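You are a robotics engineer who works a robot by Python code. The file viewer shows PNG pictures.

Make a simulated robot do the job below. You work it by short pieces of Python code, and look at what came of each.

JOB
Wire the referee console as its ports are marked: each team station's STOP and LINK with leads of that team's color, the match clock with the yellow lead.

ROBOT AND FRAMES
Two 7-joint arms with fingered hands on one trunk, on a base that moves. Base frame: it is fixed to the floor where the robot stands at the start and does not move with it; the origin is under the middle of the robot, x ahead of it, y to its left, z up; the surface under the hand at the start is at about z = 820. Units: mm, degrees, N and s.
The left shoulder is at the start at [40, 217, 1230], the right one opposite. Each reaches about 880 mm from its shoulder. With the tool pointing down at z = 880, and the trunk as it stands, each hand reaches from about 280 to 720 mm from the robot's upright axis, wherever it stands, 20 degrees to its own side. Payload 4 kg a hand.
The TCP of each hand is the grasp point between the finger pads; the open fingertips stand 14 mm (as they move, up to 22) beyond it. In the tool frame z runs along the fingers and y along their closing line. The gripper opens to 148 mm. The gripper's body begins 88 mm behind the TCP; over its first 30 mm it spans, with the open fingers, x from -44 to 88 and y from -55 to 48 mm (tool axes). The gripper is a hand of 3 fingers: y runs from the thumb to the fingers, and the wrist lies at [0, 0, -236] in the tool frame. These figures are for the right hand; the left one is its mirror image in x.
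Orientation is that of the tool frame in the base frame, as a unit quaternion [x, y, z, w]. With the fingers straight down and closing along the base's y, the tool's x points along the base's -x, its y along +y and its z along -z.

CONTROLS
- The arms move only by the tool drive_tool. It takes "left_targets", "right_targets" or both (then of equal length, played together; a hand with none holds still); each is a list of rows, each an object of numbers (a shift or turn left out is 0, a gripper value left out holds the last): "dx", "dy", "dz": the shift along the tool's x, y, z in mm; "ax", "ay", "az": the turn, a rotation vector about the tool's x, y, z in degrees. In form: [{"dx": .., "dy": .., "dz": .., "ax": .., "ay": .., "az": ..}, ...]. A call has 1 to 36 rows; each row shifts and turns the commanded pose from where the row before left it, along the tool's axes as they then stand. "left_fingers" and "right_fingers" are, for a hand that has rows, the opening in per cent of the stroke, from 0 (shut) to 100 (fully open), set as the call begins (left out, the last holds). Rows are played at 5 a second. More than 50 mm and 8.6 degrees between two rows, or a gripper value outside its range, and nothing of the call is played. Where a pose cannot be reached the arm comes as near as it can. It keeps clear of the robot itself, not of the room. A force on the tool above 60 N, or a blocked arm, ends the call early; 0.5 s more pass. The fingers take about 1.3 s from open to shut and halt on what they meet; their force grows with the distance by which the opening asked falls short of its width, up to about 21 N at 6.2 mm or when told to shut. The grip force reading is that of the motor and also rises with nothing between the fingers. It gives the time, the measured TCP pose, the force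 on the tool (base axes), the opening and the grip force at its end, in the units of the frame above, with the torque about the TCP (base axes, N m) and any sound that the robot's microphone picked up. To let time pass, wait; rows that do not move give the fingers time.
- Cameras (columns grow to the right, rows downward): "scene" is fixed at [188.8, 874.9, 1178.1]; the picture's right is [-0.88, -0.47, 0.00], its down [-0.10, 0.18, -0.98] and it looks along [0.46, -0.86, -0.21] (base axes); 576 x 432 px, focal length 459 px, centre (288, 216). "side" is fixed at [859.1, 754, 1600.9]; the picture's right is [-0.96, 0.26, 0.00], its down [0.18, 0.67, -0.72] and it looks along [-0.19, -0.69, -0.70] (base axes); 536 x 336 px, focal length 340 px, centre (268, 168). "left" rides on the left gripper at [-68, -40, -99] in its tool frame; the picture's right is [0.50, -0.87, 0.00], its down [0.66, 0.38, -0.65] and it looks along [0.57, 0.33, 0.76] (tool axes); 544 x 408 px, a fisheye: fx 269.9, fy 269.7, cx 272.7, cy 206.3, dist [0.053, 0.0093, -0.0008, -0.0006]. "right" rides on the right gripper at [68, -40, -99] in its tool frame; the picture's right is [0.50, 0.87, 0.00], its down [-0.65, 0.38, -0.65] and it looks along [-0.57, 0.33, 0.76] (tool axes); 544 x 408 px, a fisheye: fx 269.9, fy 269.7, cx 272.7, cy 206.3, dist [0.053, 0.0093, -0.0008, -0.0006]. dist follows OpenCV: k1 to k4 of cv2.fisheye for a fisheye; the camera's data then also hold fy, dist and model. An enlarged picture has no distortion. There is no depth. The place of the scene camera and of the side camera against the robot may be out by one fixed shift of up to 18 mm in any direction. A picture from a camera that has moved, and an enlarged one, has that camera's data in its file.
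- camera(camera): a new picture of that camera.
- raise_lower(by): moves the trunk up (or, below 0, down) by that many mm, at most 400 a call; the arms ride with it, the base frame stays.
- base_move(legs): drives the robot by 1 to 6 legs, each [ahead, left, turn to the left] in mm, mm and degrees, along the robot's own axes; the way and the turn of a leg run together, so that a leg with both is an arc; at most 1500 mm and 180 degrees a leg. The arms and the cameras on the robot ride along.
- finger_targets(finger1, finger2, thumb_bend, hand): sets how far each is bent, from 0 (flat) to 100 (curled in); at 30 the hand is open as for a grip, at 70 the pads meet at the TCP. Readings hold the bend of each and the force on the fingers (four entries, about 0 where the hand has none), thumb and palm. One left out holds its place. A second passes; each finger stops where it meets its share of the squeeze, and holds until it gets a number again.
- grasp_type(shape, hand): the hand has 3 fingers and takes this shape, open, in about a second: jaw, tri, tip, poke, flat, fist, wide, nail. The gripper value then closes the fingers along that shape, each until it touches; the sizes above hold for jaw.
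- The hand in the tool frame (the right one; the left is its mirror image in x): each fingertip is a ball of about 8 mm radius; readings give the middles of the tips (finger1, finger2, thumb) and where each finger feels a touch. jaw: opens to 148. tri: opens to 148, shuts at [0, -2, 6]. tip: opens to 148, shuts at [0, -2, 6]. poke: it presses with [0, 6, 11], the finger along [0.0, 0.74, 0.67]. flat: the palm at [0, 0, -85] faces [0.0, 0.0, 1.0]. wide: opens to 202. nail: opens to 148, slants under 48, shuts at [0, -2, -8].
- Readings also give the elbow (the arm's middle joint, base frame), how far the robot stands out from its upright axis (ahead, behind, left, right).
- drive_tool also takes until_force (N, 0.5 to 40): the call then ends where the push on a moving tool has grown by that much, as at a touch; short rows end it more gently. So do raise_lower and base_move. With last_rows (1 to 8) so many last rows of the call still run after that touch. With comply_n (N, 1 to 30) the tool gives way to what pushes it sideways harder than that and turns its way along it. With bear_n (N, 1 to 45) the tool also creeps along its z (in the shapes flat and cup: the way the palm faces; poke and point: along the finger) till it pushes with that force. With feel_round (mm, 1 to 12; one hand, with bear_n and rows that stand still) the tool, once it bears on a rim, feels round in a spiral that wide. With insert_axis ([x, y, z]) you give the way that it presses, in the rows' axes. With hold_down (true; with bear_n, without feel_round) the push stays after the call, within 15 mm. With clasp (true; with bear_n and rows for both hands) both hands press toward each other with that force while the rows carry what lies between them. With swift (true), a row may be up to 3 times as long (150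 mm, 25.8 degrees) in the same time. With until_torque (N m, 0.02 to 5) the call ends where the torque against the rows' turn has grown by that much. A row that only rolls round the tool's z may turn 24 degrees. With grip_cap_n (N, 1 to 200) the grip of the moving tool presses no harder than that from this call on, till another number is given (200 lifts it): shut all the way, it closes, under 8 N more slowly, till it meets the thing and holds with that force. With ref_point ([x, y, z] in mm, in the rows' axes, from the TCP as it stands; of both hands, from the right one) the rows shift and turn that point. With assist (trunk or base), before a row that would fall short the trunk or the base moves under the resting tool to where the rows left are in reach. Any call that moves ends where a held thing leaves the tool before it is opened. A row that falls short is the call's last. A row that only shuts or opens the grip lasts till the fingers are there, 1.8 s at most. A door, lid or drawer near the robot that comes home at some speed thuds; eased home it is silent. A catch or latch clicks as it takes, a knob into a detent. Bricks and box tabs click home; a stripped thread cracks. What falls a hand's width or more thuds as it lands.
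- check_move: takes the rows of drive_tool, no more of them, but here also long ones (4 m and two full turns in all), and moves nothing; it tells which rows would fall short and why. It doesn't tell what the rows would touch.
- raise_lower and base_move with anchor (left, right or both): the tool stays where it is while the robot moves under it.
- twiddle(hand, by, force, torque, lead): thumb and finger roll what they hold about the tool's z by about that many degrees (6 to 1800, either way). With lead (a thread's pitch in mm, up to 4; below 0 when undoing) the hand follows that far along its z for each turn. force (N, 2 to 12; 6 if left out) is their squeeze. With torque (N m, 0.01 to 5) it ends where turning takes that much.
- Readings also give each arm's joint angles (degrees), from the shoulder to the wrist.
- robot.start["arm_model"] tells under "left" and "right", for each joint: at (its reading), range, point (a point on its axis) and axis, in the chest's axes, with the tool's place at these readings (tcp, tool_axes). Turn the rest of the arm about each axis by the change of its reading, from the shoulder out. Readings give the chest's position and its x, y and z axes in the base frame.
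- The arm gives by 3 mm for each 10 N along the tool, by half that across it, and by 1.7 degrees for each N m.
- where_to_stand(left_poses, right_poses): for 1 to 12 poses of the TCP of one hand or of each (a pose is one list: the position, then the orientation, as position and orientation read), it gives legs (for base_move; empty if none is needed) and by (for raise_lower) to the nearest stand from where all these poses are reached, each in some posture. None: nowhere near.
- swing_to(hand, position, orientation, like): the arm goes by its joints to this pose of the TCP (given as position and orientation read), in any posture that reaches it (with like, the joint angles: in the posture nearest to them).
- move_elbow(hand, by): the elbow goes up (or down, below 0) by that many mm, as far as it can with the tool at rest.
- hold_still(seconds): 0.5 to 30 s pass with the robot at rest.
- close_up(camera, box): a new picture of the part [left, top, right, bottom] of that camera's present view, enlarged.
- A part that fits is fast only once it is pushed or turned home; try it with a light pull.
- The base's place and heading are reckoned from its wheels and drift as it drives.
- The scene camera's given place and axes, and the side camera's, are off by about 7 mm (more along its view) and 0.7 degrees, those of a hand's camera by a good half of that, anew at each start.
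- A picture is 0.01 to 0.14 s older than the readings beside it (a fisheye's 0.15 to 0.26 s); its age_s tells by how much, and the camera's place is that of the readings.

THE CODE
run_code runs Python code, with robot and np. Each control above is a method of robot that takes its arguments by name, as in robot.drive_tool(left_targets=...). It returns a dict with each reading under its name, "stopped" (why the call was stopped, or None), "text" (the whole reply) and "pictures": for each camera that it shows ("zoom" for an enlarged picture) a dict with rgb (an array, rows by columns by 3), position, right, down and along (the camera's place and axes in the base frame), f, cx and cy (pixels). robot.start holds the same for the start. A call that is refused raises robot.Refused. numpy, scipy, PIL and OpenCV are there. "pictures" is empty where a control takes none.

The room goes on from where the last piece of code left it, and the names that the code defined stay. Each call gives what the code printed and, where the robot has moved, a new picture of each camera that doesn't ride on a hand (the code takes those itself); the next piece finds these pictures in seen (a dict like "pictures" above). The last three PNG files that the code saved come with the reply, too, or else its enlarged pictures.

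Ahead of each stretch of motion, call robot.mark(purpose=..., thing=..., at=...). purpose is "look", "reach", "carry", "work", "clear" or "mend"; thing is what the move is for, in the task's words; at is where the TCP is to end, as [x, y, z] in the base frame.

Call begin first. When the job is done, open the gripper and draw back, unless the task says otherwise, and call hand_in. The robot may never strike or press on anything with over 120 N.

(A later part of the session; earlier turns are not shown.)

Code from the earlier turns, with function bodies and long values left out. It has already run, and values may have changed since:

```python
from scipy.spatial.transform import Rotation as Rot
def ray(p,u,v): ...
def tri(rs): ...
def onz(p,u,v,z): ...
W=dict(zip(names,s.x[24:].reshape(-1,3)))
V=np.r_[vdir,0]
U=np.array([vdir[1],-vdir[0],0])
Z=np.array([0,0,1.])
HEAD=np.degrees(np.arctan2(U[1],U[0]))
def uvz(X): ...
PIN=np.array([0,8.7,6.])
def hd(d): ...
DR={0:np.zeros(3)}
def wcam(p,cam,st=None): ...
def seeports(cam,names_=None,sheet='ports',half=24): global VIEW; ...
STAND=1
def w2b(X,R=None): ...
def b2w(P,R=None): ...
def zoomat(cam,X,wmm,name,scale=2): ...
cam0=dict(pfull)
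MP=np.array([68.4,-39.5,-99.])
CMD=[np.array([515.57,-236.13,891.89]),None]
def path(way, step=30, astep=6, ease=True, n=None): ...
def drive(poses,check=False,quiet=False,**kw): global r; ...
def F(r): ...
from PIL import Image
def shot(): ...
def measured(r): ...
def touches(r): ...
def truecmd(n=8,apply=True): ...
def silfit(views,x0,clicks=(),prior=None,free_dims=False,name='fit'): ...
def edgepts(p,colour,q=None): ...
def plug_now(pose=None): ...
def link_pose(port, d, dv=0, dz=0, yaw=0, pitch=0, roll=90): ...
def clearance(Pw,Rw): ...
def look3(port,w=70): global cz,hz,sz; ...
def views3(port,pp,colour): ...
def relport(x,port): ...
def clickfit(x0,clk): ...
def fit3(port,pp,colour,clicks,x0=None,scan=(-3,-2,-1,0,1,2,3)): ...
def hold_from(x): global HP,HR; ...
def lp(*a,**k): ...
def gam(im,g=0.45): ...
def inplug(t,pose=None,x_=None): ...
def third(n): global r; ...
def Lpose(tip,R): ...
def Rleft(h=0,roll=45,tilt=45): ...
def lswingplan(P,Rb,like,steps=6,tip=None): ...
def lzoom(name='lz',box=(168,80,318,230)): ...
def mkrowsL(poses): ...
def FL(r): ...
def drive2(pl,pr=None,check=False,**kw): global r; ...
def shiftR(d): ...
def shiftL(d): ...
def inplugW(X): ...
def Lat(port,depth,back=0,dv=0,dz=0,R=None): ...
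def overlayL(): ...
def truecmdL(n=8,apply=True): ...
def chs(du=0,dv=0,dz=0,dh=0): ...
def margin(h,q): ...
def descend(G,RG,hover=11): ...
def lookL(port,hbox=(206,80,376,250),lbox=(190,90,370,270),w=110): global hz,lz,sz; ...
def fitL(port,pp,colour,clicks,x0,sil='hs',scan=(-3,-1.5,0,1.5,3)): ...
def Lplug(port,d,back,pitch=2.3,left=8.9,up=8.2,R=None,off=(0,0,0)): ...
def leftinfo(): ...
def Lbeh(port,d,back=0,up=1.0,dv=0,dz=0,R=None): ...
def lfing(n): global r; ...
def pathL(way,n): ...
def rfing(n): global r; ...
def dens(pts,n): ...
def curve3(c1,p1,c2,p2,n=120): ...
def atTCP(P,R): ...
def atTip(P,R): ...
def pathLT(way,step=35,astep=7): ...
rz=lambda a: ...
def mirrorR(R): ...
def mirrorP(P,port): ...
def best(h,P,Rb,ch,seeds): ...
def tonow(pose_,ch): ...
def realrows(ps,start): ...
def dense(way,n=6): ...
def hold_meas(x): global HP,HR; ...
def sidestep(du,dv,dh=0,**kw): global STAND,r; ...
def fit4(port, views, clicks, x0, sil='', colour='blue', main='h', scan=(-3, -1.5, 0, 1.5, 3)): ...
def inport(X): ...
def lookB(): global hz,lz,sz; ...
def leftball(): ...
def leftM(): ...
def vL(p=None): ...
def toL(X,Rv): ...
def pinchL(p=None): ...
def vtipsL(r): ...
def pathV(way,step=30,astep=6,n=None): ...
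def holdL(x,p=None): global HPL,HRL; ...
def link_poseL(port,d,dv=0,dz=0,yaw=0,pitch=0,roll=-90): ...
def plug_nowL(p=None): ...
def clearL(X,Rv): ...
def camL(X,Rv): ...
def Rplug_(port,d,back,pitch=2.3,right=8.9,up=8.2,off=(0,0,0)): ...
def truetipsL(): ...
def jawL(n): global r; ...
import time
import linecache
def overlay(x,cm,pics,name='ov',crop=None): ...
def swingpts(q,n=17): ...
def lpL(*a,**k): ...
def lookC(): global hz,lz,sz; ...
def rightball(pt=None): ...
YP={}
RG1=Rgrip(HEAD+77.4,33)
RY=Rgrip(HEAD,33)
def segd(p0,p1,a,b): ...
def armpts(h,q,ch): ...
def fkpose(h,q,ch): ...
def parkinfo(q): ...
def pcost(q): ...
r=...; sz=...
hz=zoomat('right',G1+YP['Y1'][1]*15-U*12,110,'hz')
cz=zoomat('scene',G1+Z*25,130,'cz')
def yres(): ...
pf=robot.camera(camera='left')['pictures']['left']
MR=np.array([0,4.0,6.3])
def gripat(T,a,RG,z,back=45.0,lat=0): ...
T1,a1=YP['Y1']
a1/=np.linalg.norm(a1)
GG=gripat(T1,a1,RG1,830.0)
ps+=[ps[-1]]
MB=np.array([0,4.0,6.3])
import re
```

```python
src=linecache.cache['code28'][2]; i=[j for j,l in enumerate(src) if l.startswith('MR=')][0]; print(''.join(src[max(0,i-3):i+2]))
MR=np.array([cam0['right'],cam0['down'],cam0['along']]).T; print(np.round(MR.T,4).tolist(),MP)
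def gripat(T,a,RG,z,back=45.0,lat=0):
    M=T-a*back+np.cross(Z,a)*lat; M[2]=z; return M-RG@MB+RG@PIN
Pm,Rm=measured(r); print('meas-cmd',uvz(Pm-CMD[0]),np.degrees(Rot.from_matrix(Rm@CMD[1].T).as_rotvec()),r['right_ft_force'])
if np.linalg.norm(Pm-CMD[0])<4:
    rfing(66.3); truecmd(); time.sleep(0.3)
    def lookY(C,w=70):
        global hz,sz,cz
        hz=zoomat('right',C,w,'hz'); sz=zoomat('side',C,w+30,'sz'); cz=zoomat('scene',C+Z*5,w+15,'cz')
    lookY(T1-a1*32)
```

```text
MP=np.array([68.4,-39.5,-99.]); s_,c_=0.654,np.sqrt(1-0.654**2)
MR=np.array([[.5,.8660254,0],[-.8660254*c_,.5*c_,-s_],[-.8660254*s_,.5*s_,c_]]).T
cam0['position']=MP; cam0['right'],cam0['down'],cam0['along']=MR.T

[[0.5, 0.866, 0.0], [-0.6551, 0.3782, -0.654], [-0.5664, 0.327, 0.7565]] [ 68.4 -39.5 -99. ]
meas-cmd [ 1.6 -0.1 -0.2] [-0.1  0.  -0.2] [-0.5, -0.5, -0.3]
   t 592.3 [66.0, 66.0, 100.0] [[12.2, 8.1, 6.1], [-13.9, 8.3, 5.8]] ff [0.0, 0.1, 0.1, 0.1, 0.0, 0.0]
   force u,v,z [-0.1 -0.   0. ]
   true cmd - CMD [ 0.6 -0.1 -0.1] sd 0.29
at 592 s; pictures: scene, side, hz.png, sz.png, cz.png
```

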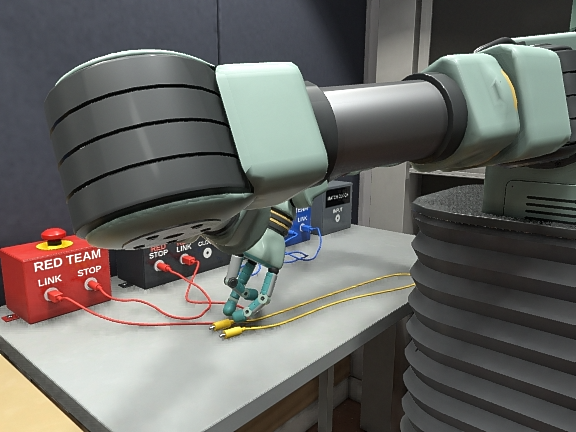

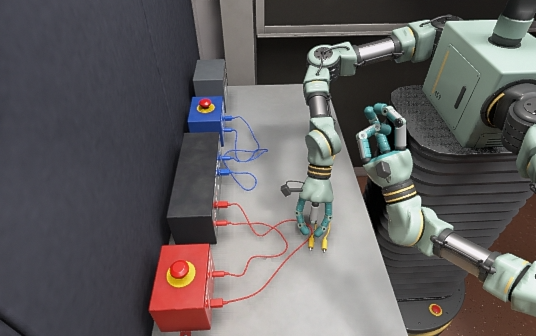

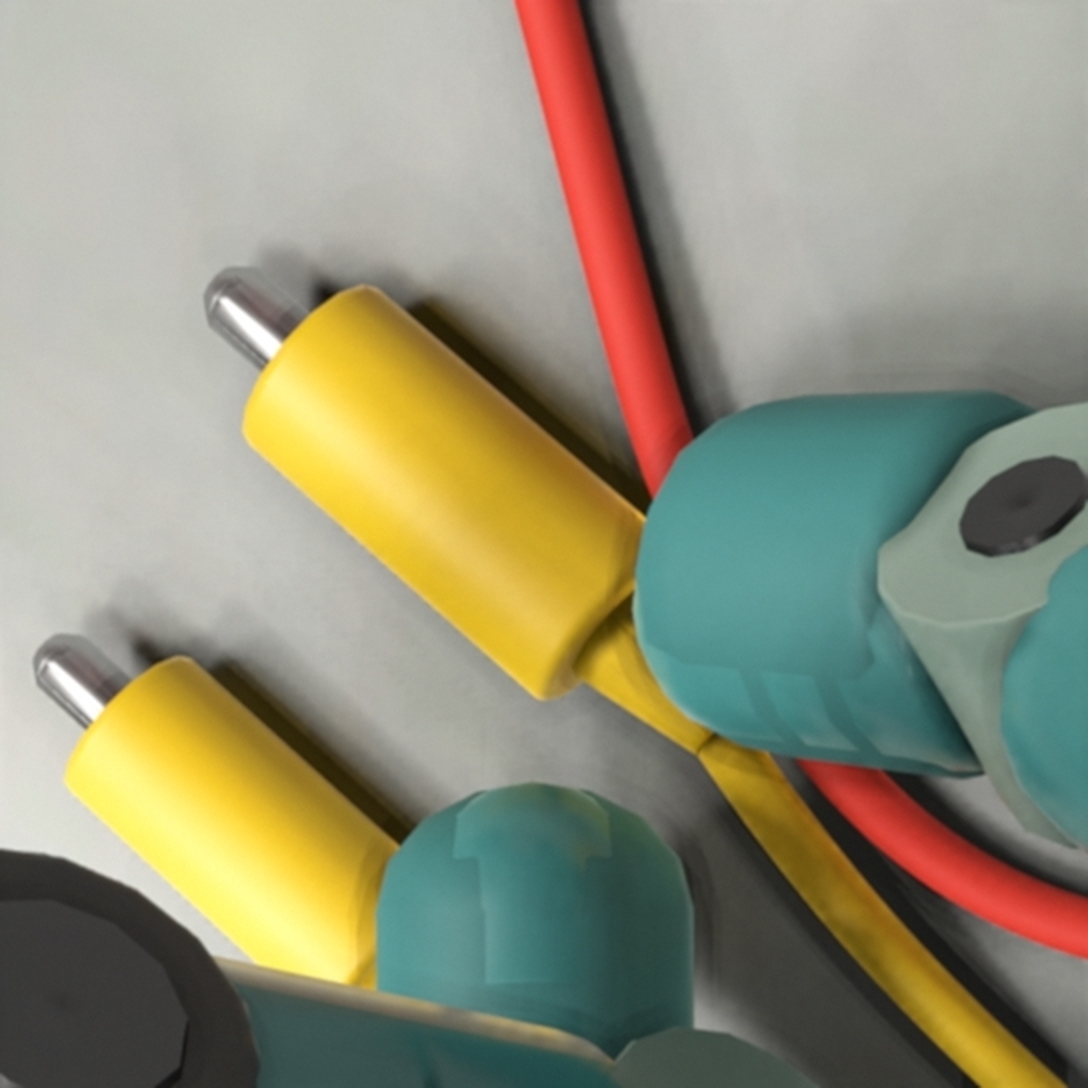

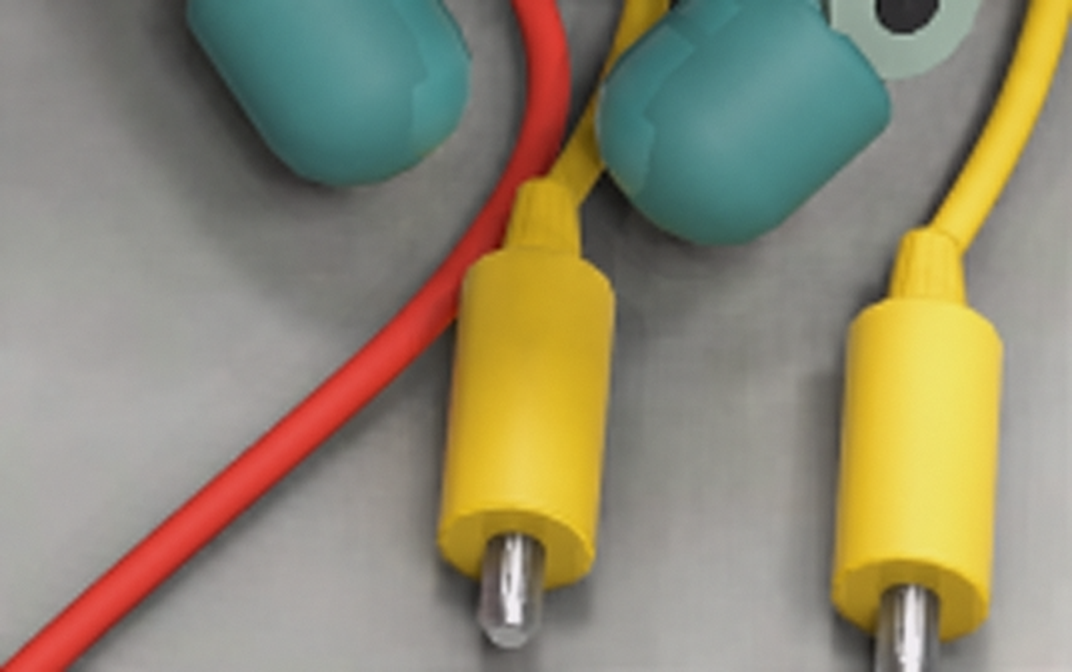

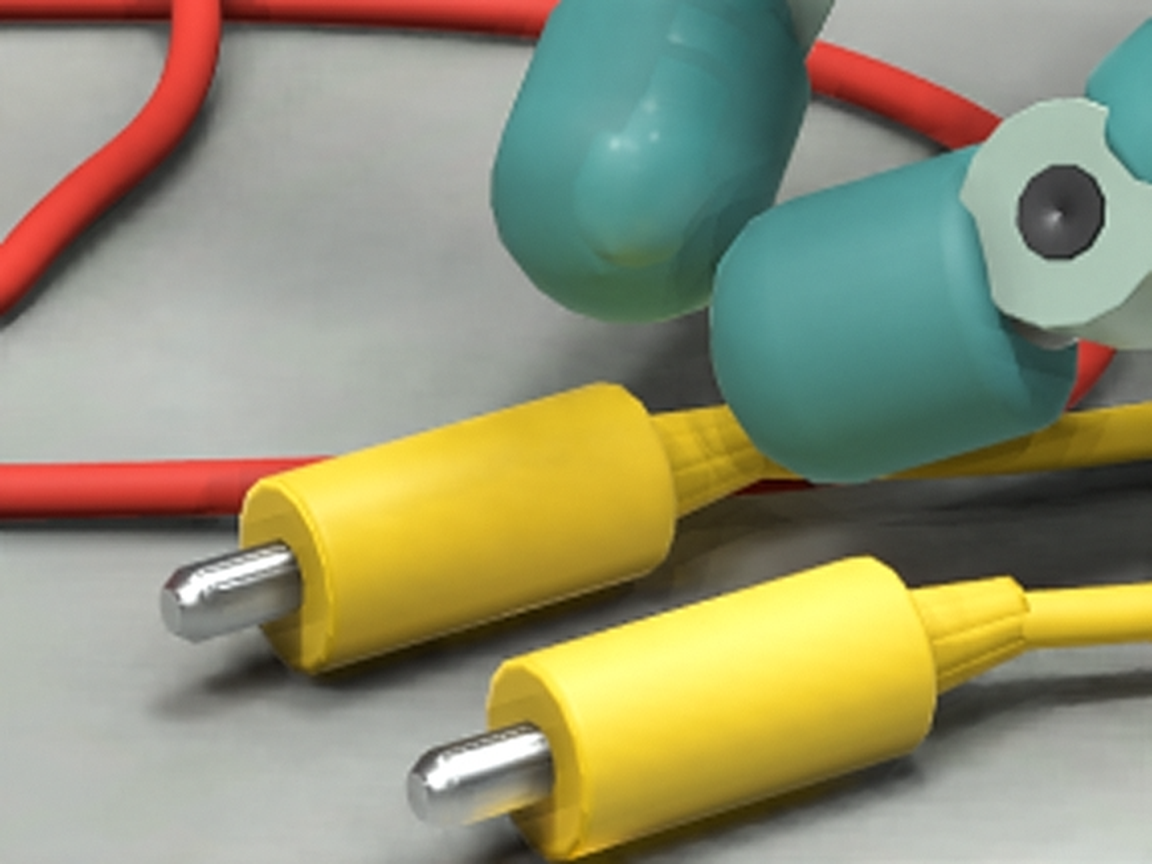

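```python
qs,qc,qh=wcam(sz,'side'),wcam(cz,'scene'),wcam(hz,'right')
def inY(X,T,a): d=X-T; return np.round([d@a,d@np.cross(Z,a),X[2]],1)
B1,e1=tri([ray(qs,372,88),ray(qc,622,193)]); B2,e2=tri([ray(qs,700,140),ray(qc,850,345)])
print('f1',inY(B1,T1,a1),np.round(e1,1),'f2',inY(B2,T1,a1),np.round(e2,1),'mid',inY((B1+B2)/2,T1,a1))
Pm,Rm=b2w(*measured(r)); Pc,Rc_=b2w(*CMD); tm=np.array([0,7.8,6.0])
print('meas',inY(Pm+Rm@tm,T1,a1),'cmd',inY(Pc+Rc_@tm,T1,a1))
print('hand cam tip',inY(onz(qh,217,279,T1[2]),T1,a1),'Y2',inY(onz(qh,44,646,827.2),*YP['Y2']))
Tn,e=tri([ray(qs,508,634),ray(qc,174,609)]); print('tip again',inY(Tn,T1,a1),e)
print('planned open mid at grip',inY(GG-RG1@PIN+RG1@tm,T1,a1))
```

```text
f1 [-45.9 -17.2 841. ] [0.4 0.4] f2 [-47.   12.7 839.4] [0.1 0.1] mid [-46.5  -2.3 840.2]
meas [-48.1  -1.6 841.3] cmd [-48.3  -0.6 841. ]
hand cam tip [ -1.1   0.4 827.2] Y2 [ -1.2   0.4 827.2]
tip again [ -0.1   0.1 827.5] [0.0646245902456414, 0.06462459024602886]
planned open mid at grip [-48.4   0.  828.2]
at 592 s; pictures: none, as the robot has not moved
```

```python
n1=np.cross(Z,a1); d=-a1*1.0+n1*1.8
drive([shiftR(d*min(k/5,1)-Z*k) for k in (3,6.5,9.5,11.3,12.4,13.2,13.6,13.6)],until_force=1.8); F(r); touches(r); time.sleep(0.3); lookY(T1-a1*32)
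```

```text
t 595.1 stop stopped in row 8 (right hand): the force on the tool changed by as much as was asked; the commanded pose now lies on the row's line, as far along as the tool got P [607.5 279.4 839.6] uvz [530.6 407.  839.6] F [2.0, -1.1, 3.5] T [0.0, 0.02, 0.0] q [  81.   -2. -104.   84.   86.  -51. -150.] base [101.3, 167.7, -12.5]
   bend [66.0, 66.0, 100.0] ff [0.1, 3.3, 0.0, 0.1, 0.1, 0.0] tips [[12.2, 8.1, 6.1], [-13.9, 7.5, 7.0], [-0.5, 27.5, -38.9]] grip 1.7
   > right_touch: [-, [-10.2, 10.3, 16.1], -]
   > right joints allow a turn about the tool's z of: [320.0, -20.0]
   > stopped in row 8 (right hand): the force on the tool changed by as much as was asked; the commanded pose now lies on the row's line, as far along as the tool got
   pinch uvz [528.9 396.6 829.4] meas-cmd [-0.  -1.3  2.4] rot [-0.1 -0.1 -0.3]
   force u,v,z [ 2.2 -0.6  3.5]
   touch f2 x -10.2 down 19.1 fwd 0.8
at 595 s; pictures: scene, side, hz.png, sz.png, cz.png
```

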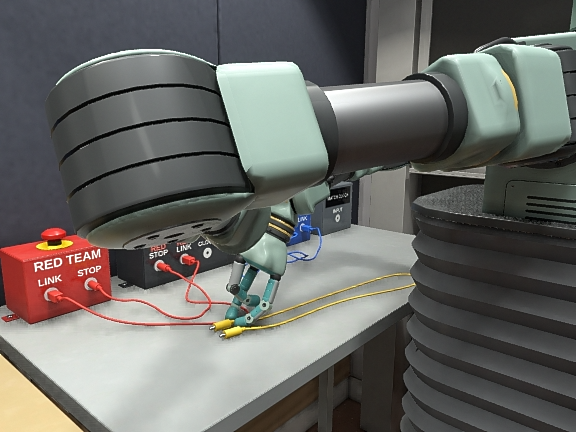

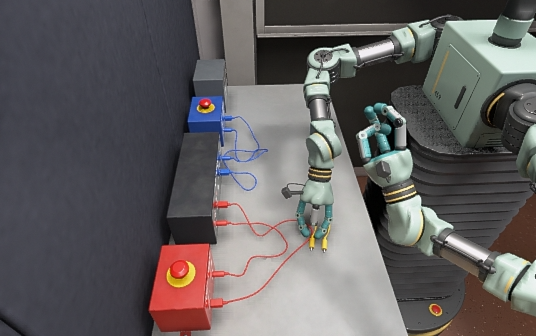

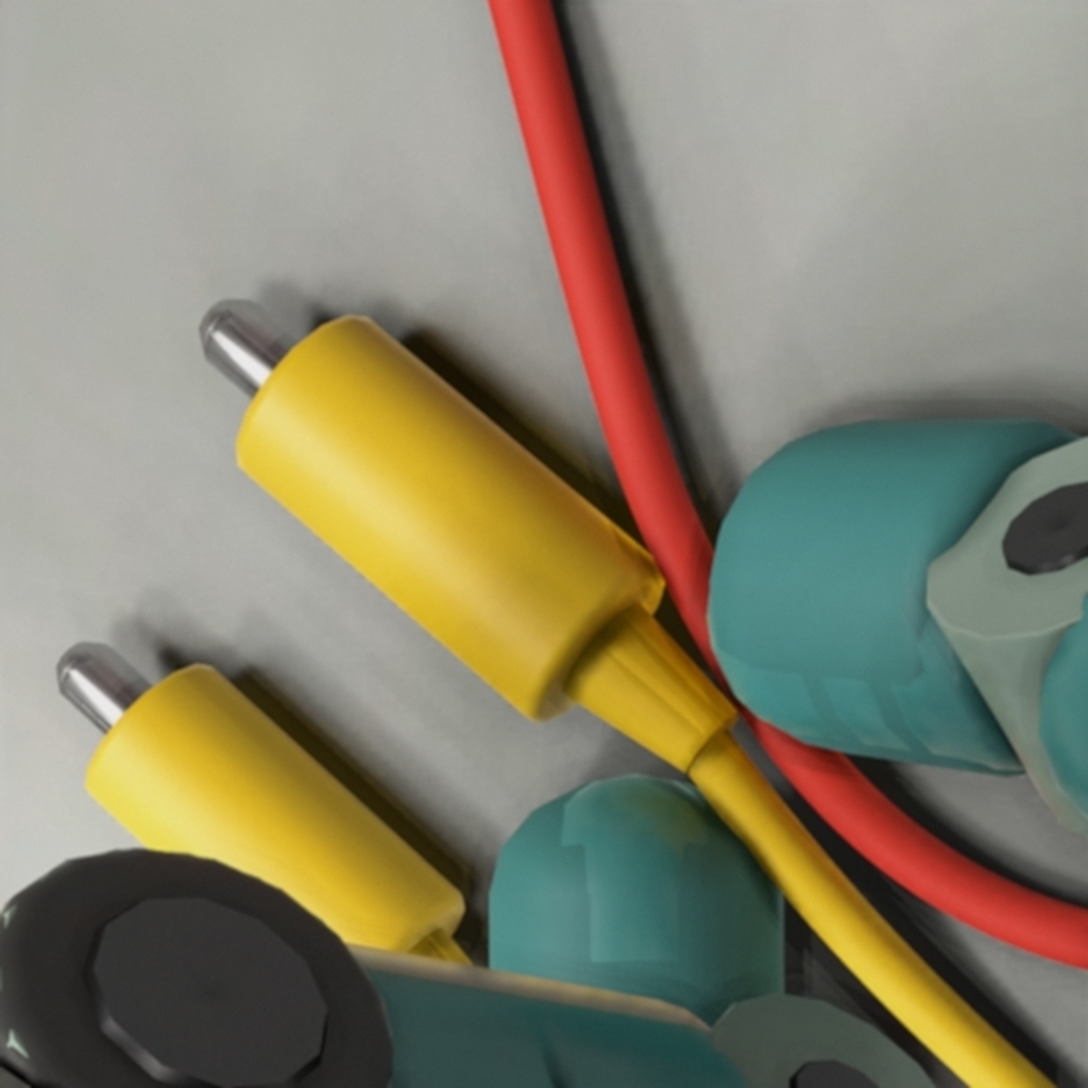

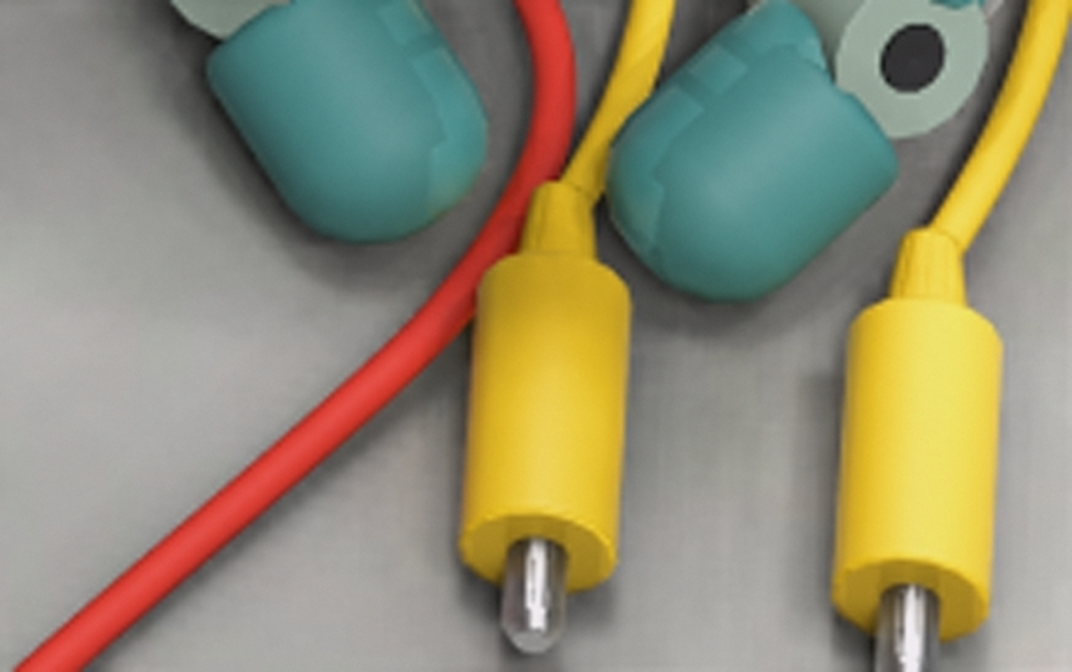

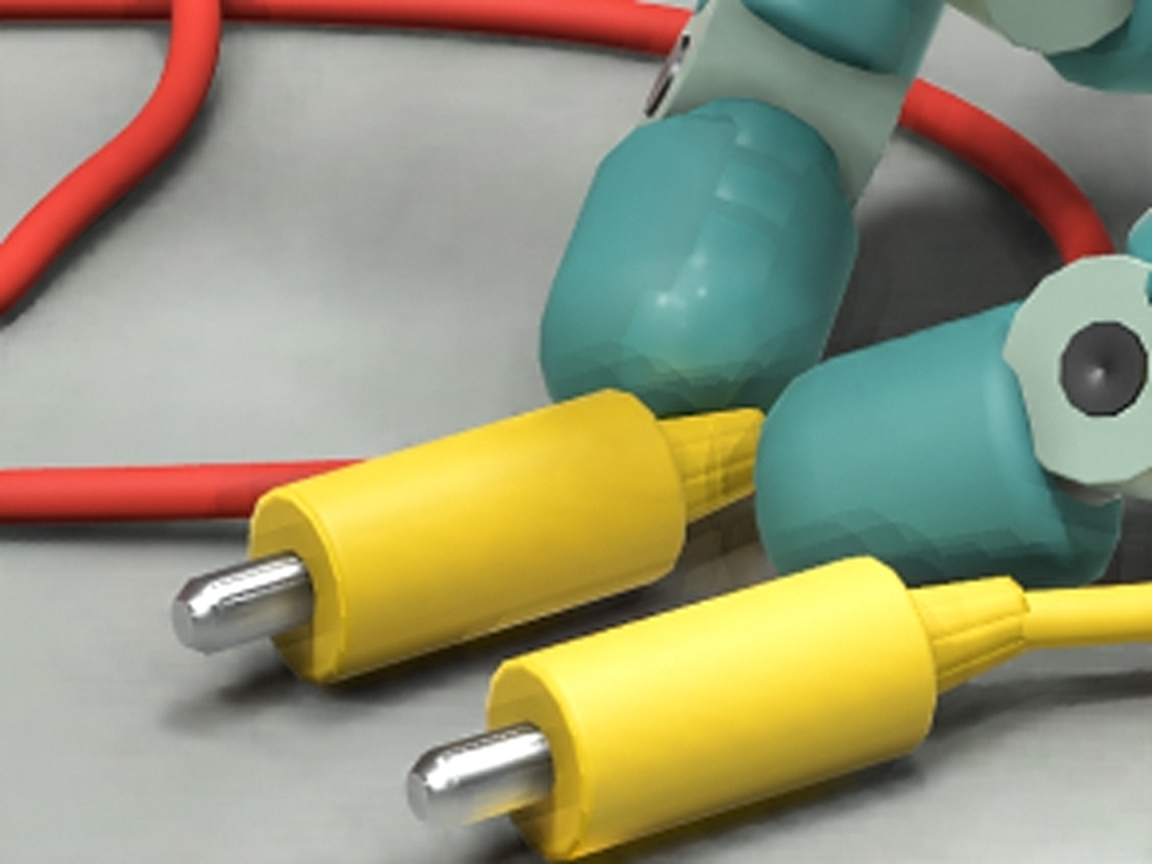

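```python
qs,qc,qh=wcam(sz,'side'),wcam(cz,'scene'),wcam(hz,'right')
Tn,e=tri([ray(qs,531,639),ray(qc,186,621)]); Rn,e2=tri([ray(qs,563,197),ray(qh,713,745)]); Rn=onz(qs,563,197,827.6); an=(Tn-Rn)*[1,1,0]; an/=np.linalg.norm(an)
print(inY(Tn,T1,a1),inY(Rn,T1,a1),hd(an)-HEAD)
B1=onz(qs,388,143,830.8); B2=onz(qs,710,196,829.5); print('side: f1',inY(B1,Tn,an),'f2',inY(B2,Tn,an),'mid',inY((B1+B2)/2,Tn,an))
truecmd(); Pm,Rm=b2w(*measured(r)); Pc,Rc_=b2w(*CMD)
print('meas',inY(Pm+Rm@tm,Tn,an),'cmd',inY(Pc+Rc_@tm,Tn,an))
print('hand cam tip',inY(onz(qh,212,313,827.3),Tn,an),'relief end',inY(onz(qh,713,745,827.6),Tn,an))
```

```text
[  0.1   2.2 827.5] [-47.    1.3 827.6] 78.48670276923743
side: f1 [-48.3 -16.3 830.8] f2 [-47.8  13.2 829.5] mid [-48.   -1.6 830.2]
   true cmd - CMD [-0.5  0.6 -0.8] sd 0.26
meas [-50.6  -0.6 829.8] cmd [-50.2   0.1 829.1]
hand cam tip [ -0.8   0.8 827.3] relief end [-48.2   0.6 827.6]
at 595 s; pictures: scene, side
```

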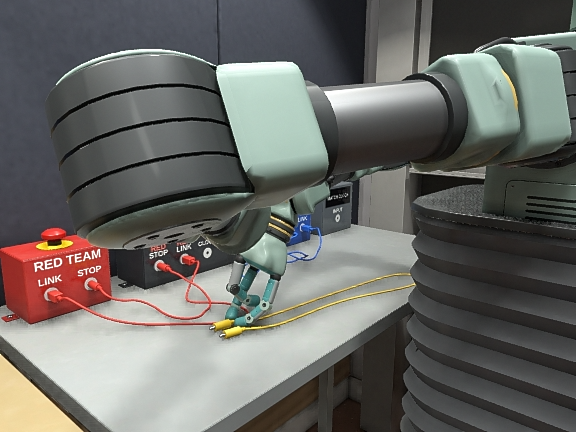

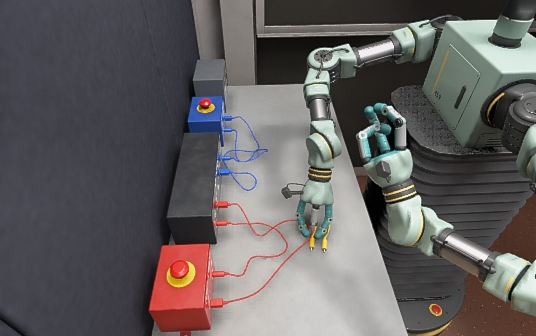

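```python
rfing(68)
d=an*1.3+np.cross(Z,an)*0.6-Z*1.2
drive([shiftR(d*k) for k in (.5,1,1)],quiet=True); F(r); touches(r)
rfing(71); time.sleep(0.3); lookY(Tn-an*32)
```

```text
t 596.4 [70.0, 66.0, 100.0] [[6.9, 6.5, 4.7], [-13.9, 8.2, 5.2]] ff [0.2, 0.2, 0.1, 0.1, 0.1, 0.0]
   force u,v,z [ 0.2 -0.1  1.3]
   pinch uvz [529.  397.8 828. ] meas-cmd [ 0.8 -1.   0.6] rot [0. 0. 0.]
   force u,v,z [-1.  -0.7  3. ]
   touch f1 x 6.3 down 16.4 fwd 1.0
   touch f2 x -5.6 down 16.3 fwd 0.9
   t 599.3 [70.0, 69.0, 100.0] [[7.4, 3.5, 5.8], [-7.5, 4.1, 6.0]] ff [9.1, 7.9, 0.0, 0.1, 0.0, 0.1]
   touch f1 x 1.7 down 8.6 fwd 1.6
   touch f2 x -2.7 down 10.2 fwd 2.2
   force u,v,z [ 0.1 -0.1  1.2]
at 599 s; pictures: scene, side, hz.png, sz.png, cz.png
```

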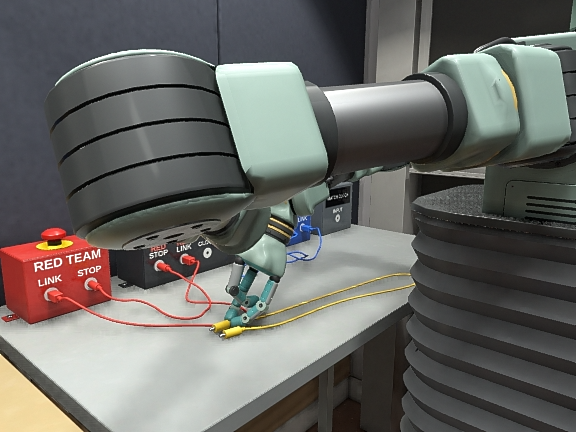

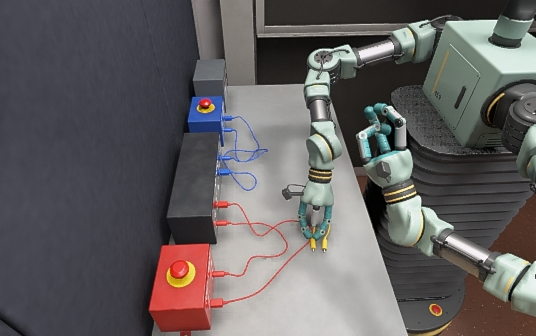

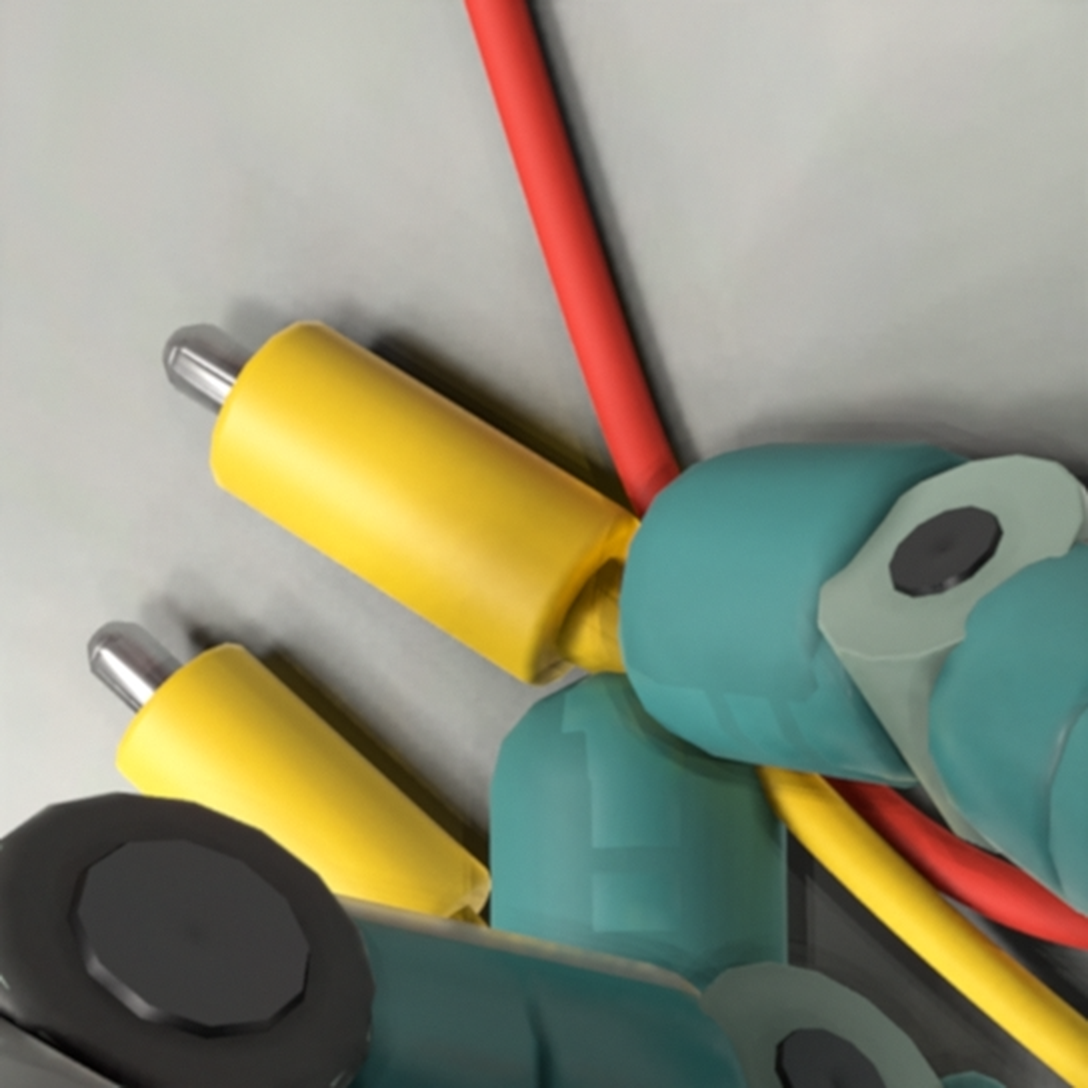

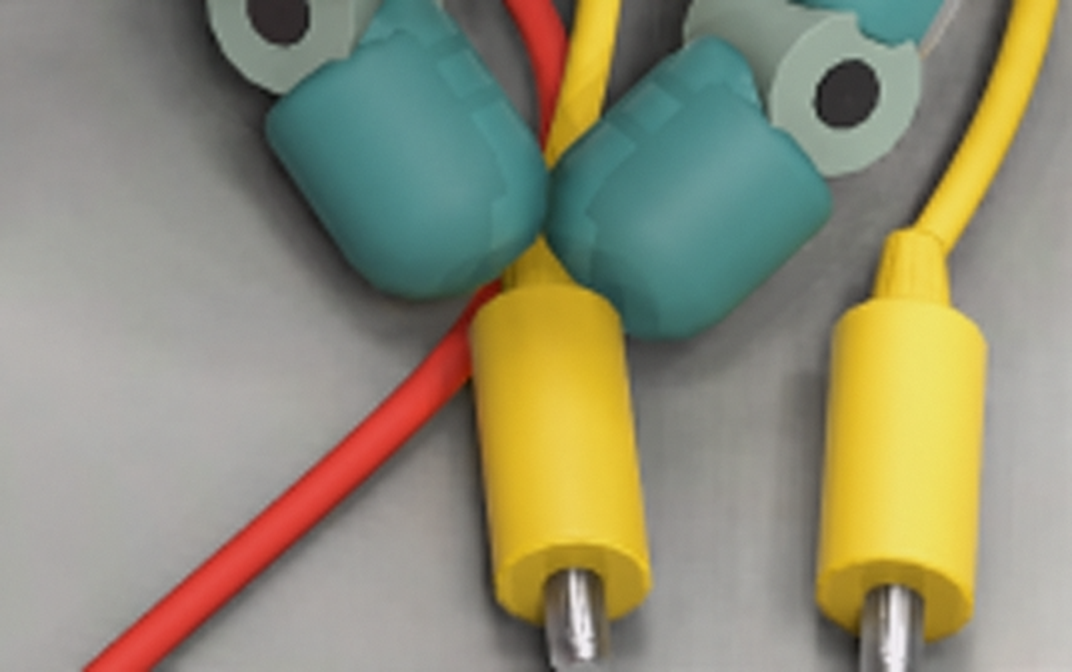

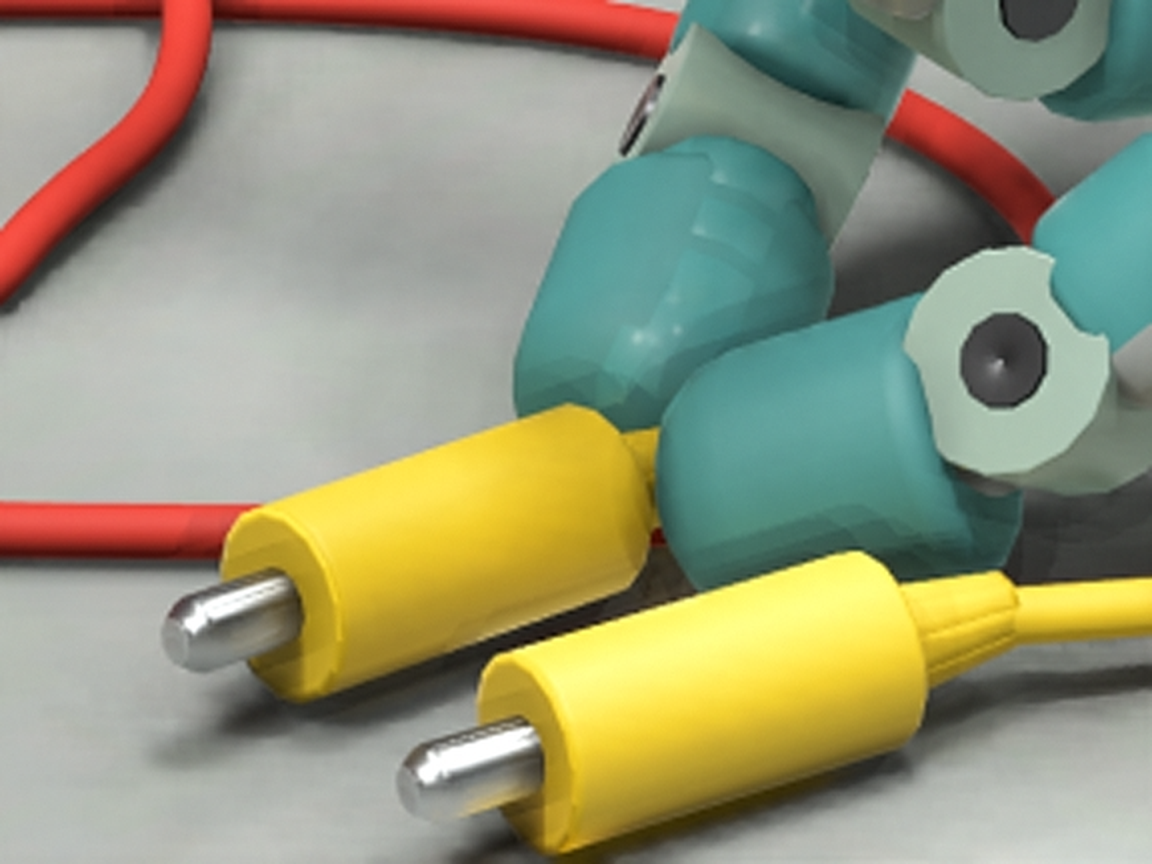

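```python
port='kI'
robot.mark(purpose='carry',thing='yellow plug to the match clock INPUT port',at=list(map(float,w2b(W[port]-U*60-RY@PIN,RY)[0])))
drive([shiftR(Z*k) for k in (1.5,4.5,9,15,20,22,22)]); F(r); touches(r); time.sleep(0.3); lookY(Tn-an*30+Z*18)
```

```text
t 601.0 stop None P [606.9 280.4 858.6] uvz [529.8 407.8 858.6] F [-0.1, -0.4, -0.2] T [0.0, 0.02, -0.01] q [  83.   -2. -103.   86.   88.  -52. -149.] base [101.3, 167.7, -12.5]
   bend [70.0, 69.0, 100.0] ff [8.1, 6.7, 0.1, 0.0, 0.0, 0.1] tips [[6.7, 4.3, 5.4], [-8.0, 5.3, 6.8], [-0.2, 27.2, -41.2]] grip 7.3
   > right_touch: [[1.2, 5.1, 8.7], [-3.7, 5.3, 10.2], -]
   > right joints allow a turn about the tool's z of: [320.0, -20.0]
   pinch uvz [528.7 398.  849.2] meas-cmd [ 0.5 -0.7 -0.2] rot [-0.   0.1  0.1]
   force u,v,z [-0.  -0.4 -0.2]
   touch f1 x 1.2 down 10.1 fwd 0.8
   touch f2 x -3.7 down 11.4 fwd 1.5
at 601 s; pictures: scene, side, hz.png, sz.png, cz.png
```

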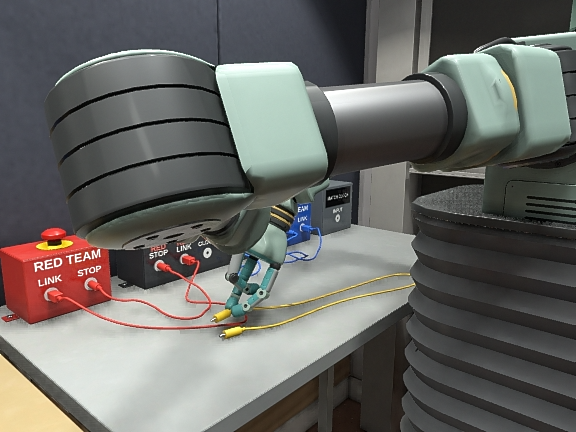

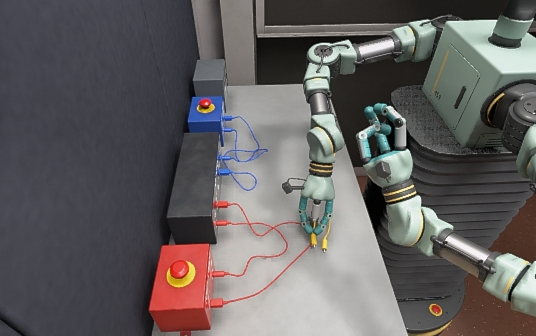

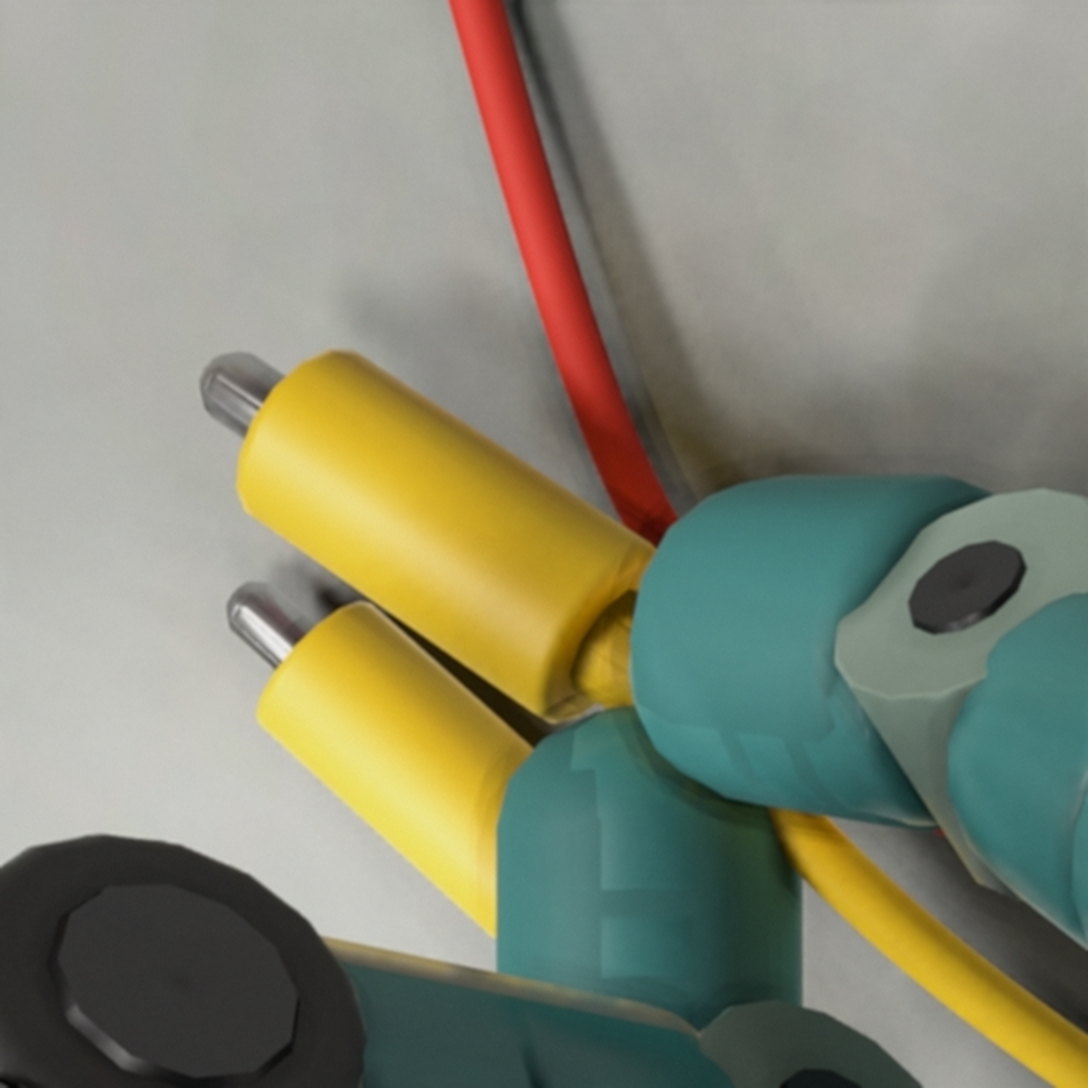

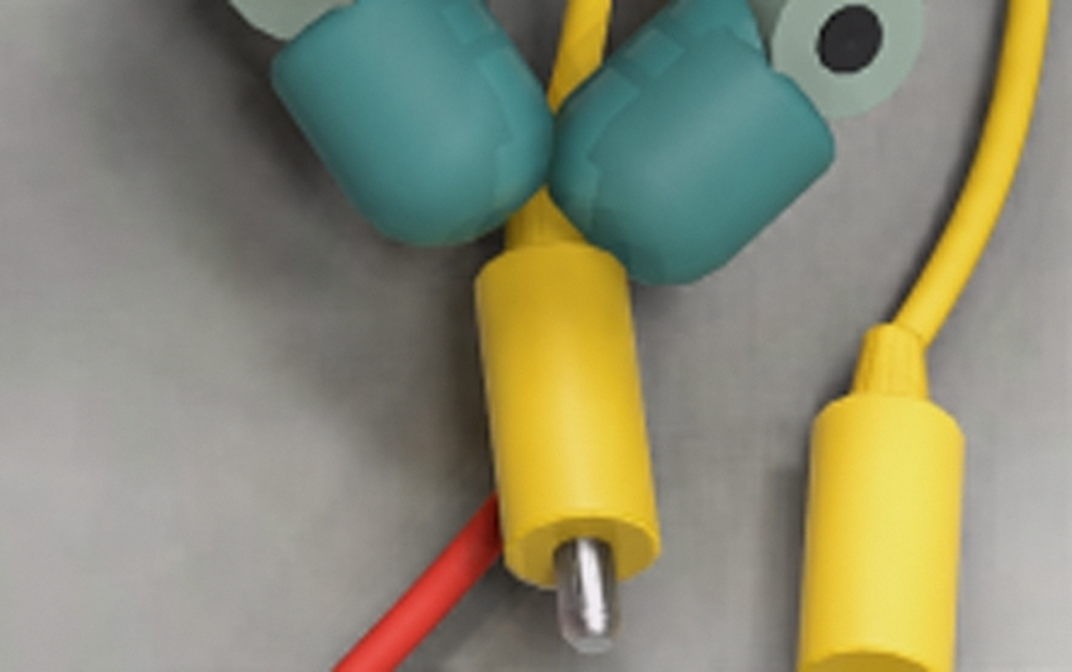

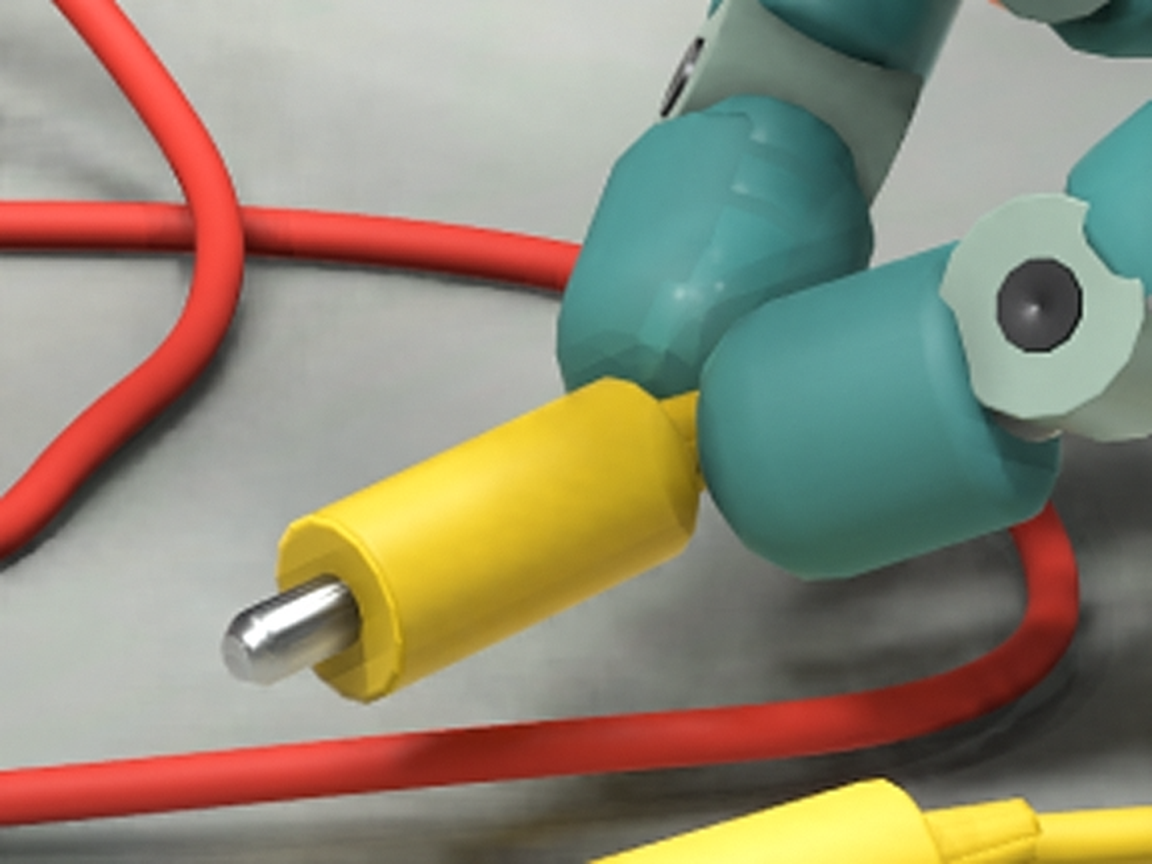

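```python
hz0,cz0=hz,cz
qs,qc,qh=wcam(sz,'side'),wcam(cz,'scene'),wcam(hz,'right')
Tt,e=tri([ray(qs,592,640),ray(qc,237,659),ray(qh,212,368)]); Fc,e2=tri([ray(qs,582,551),ray(qc,339,608)]); 
Pm,Rm=b2w(*measured(r)); print('tip',uvz(Tt),np.round(e,1),'in tool',(Rm.T@(Tt-Pm)).round(1))
a_=Tt-(Pm+Rm@np.array([-1.2,5.2,9.5])); print('len',np.linalg.norm(a_).round(1),'head',hd(a_)-HEAD,'pitch',np.degrees(np.arcsin(a_[2]/np.linalg.norm(a_))))
r=robot.hold_still(seconds=2.0); touches(r); print(r['right_finger forces'],r['right_fingertips'])
lookY(Tn-an*30+Z*18)
A=np.array(Image.fromarray(cz0['rgb']).convert('L')); B=np.array(Image.fromarray(cz['rgb']).convert('L')); Image.fromarray(np.dstack([A,B,B])).save('d1.png')
A=np.array(Image.fromarray(hz0['rgb']).convert('L')); B=np.array(Image.fromarray(hz['rgb']).convert('L')); Image.fromarray(np.dstack([A,B,B])).save('d2.png')
```

```text
tip [532.  449.  844.1] [0.2 0.5 0.3] in tool [ -7.9 -30.9  37.6]
len 46.3 head 85.66163595714076 pitch -4.980961692282646
   touch f1 x 2.4 down 10.3 fwd 0.6
   touch f2 x -2.8 down 10.5 fwd 1.1
[8.1, 6.8, 0.1, 0.0, 0.0, 0.0] [[6.7, 4.3, 5.4], [-8.0, 5.3, 6.8], [-0.2, 27.2, -41.2]]
at 603 s; pictures: scene, side, cz.png, d1.png, d2.png
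```

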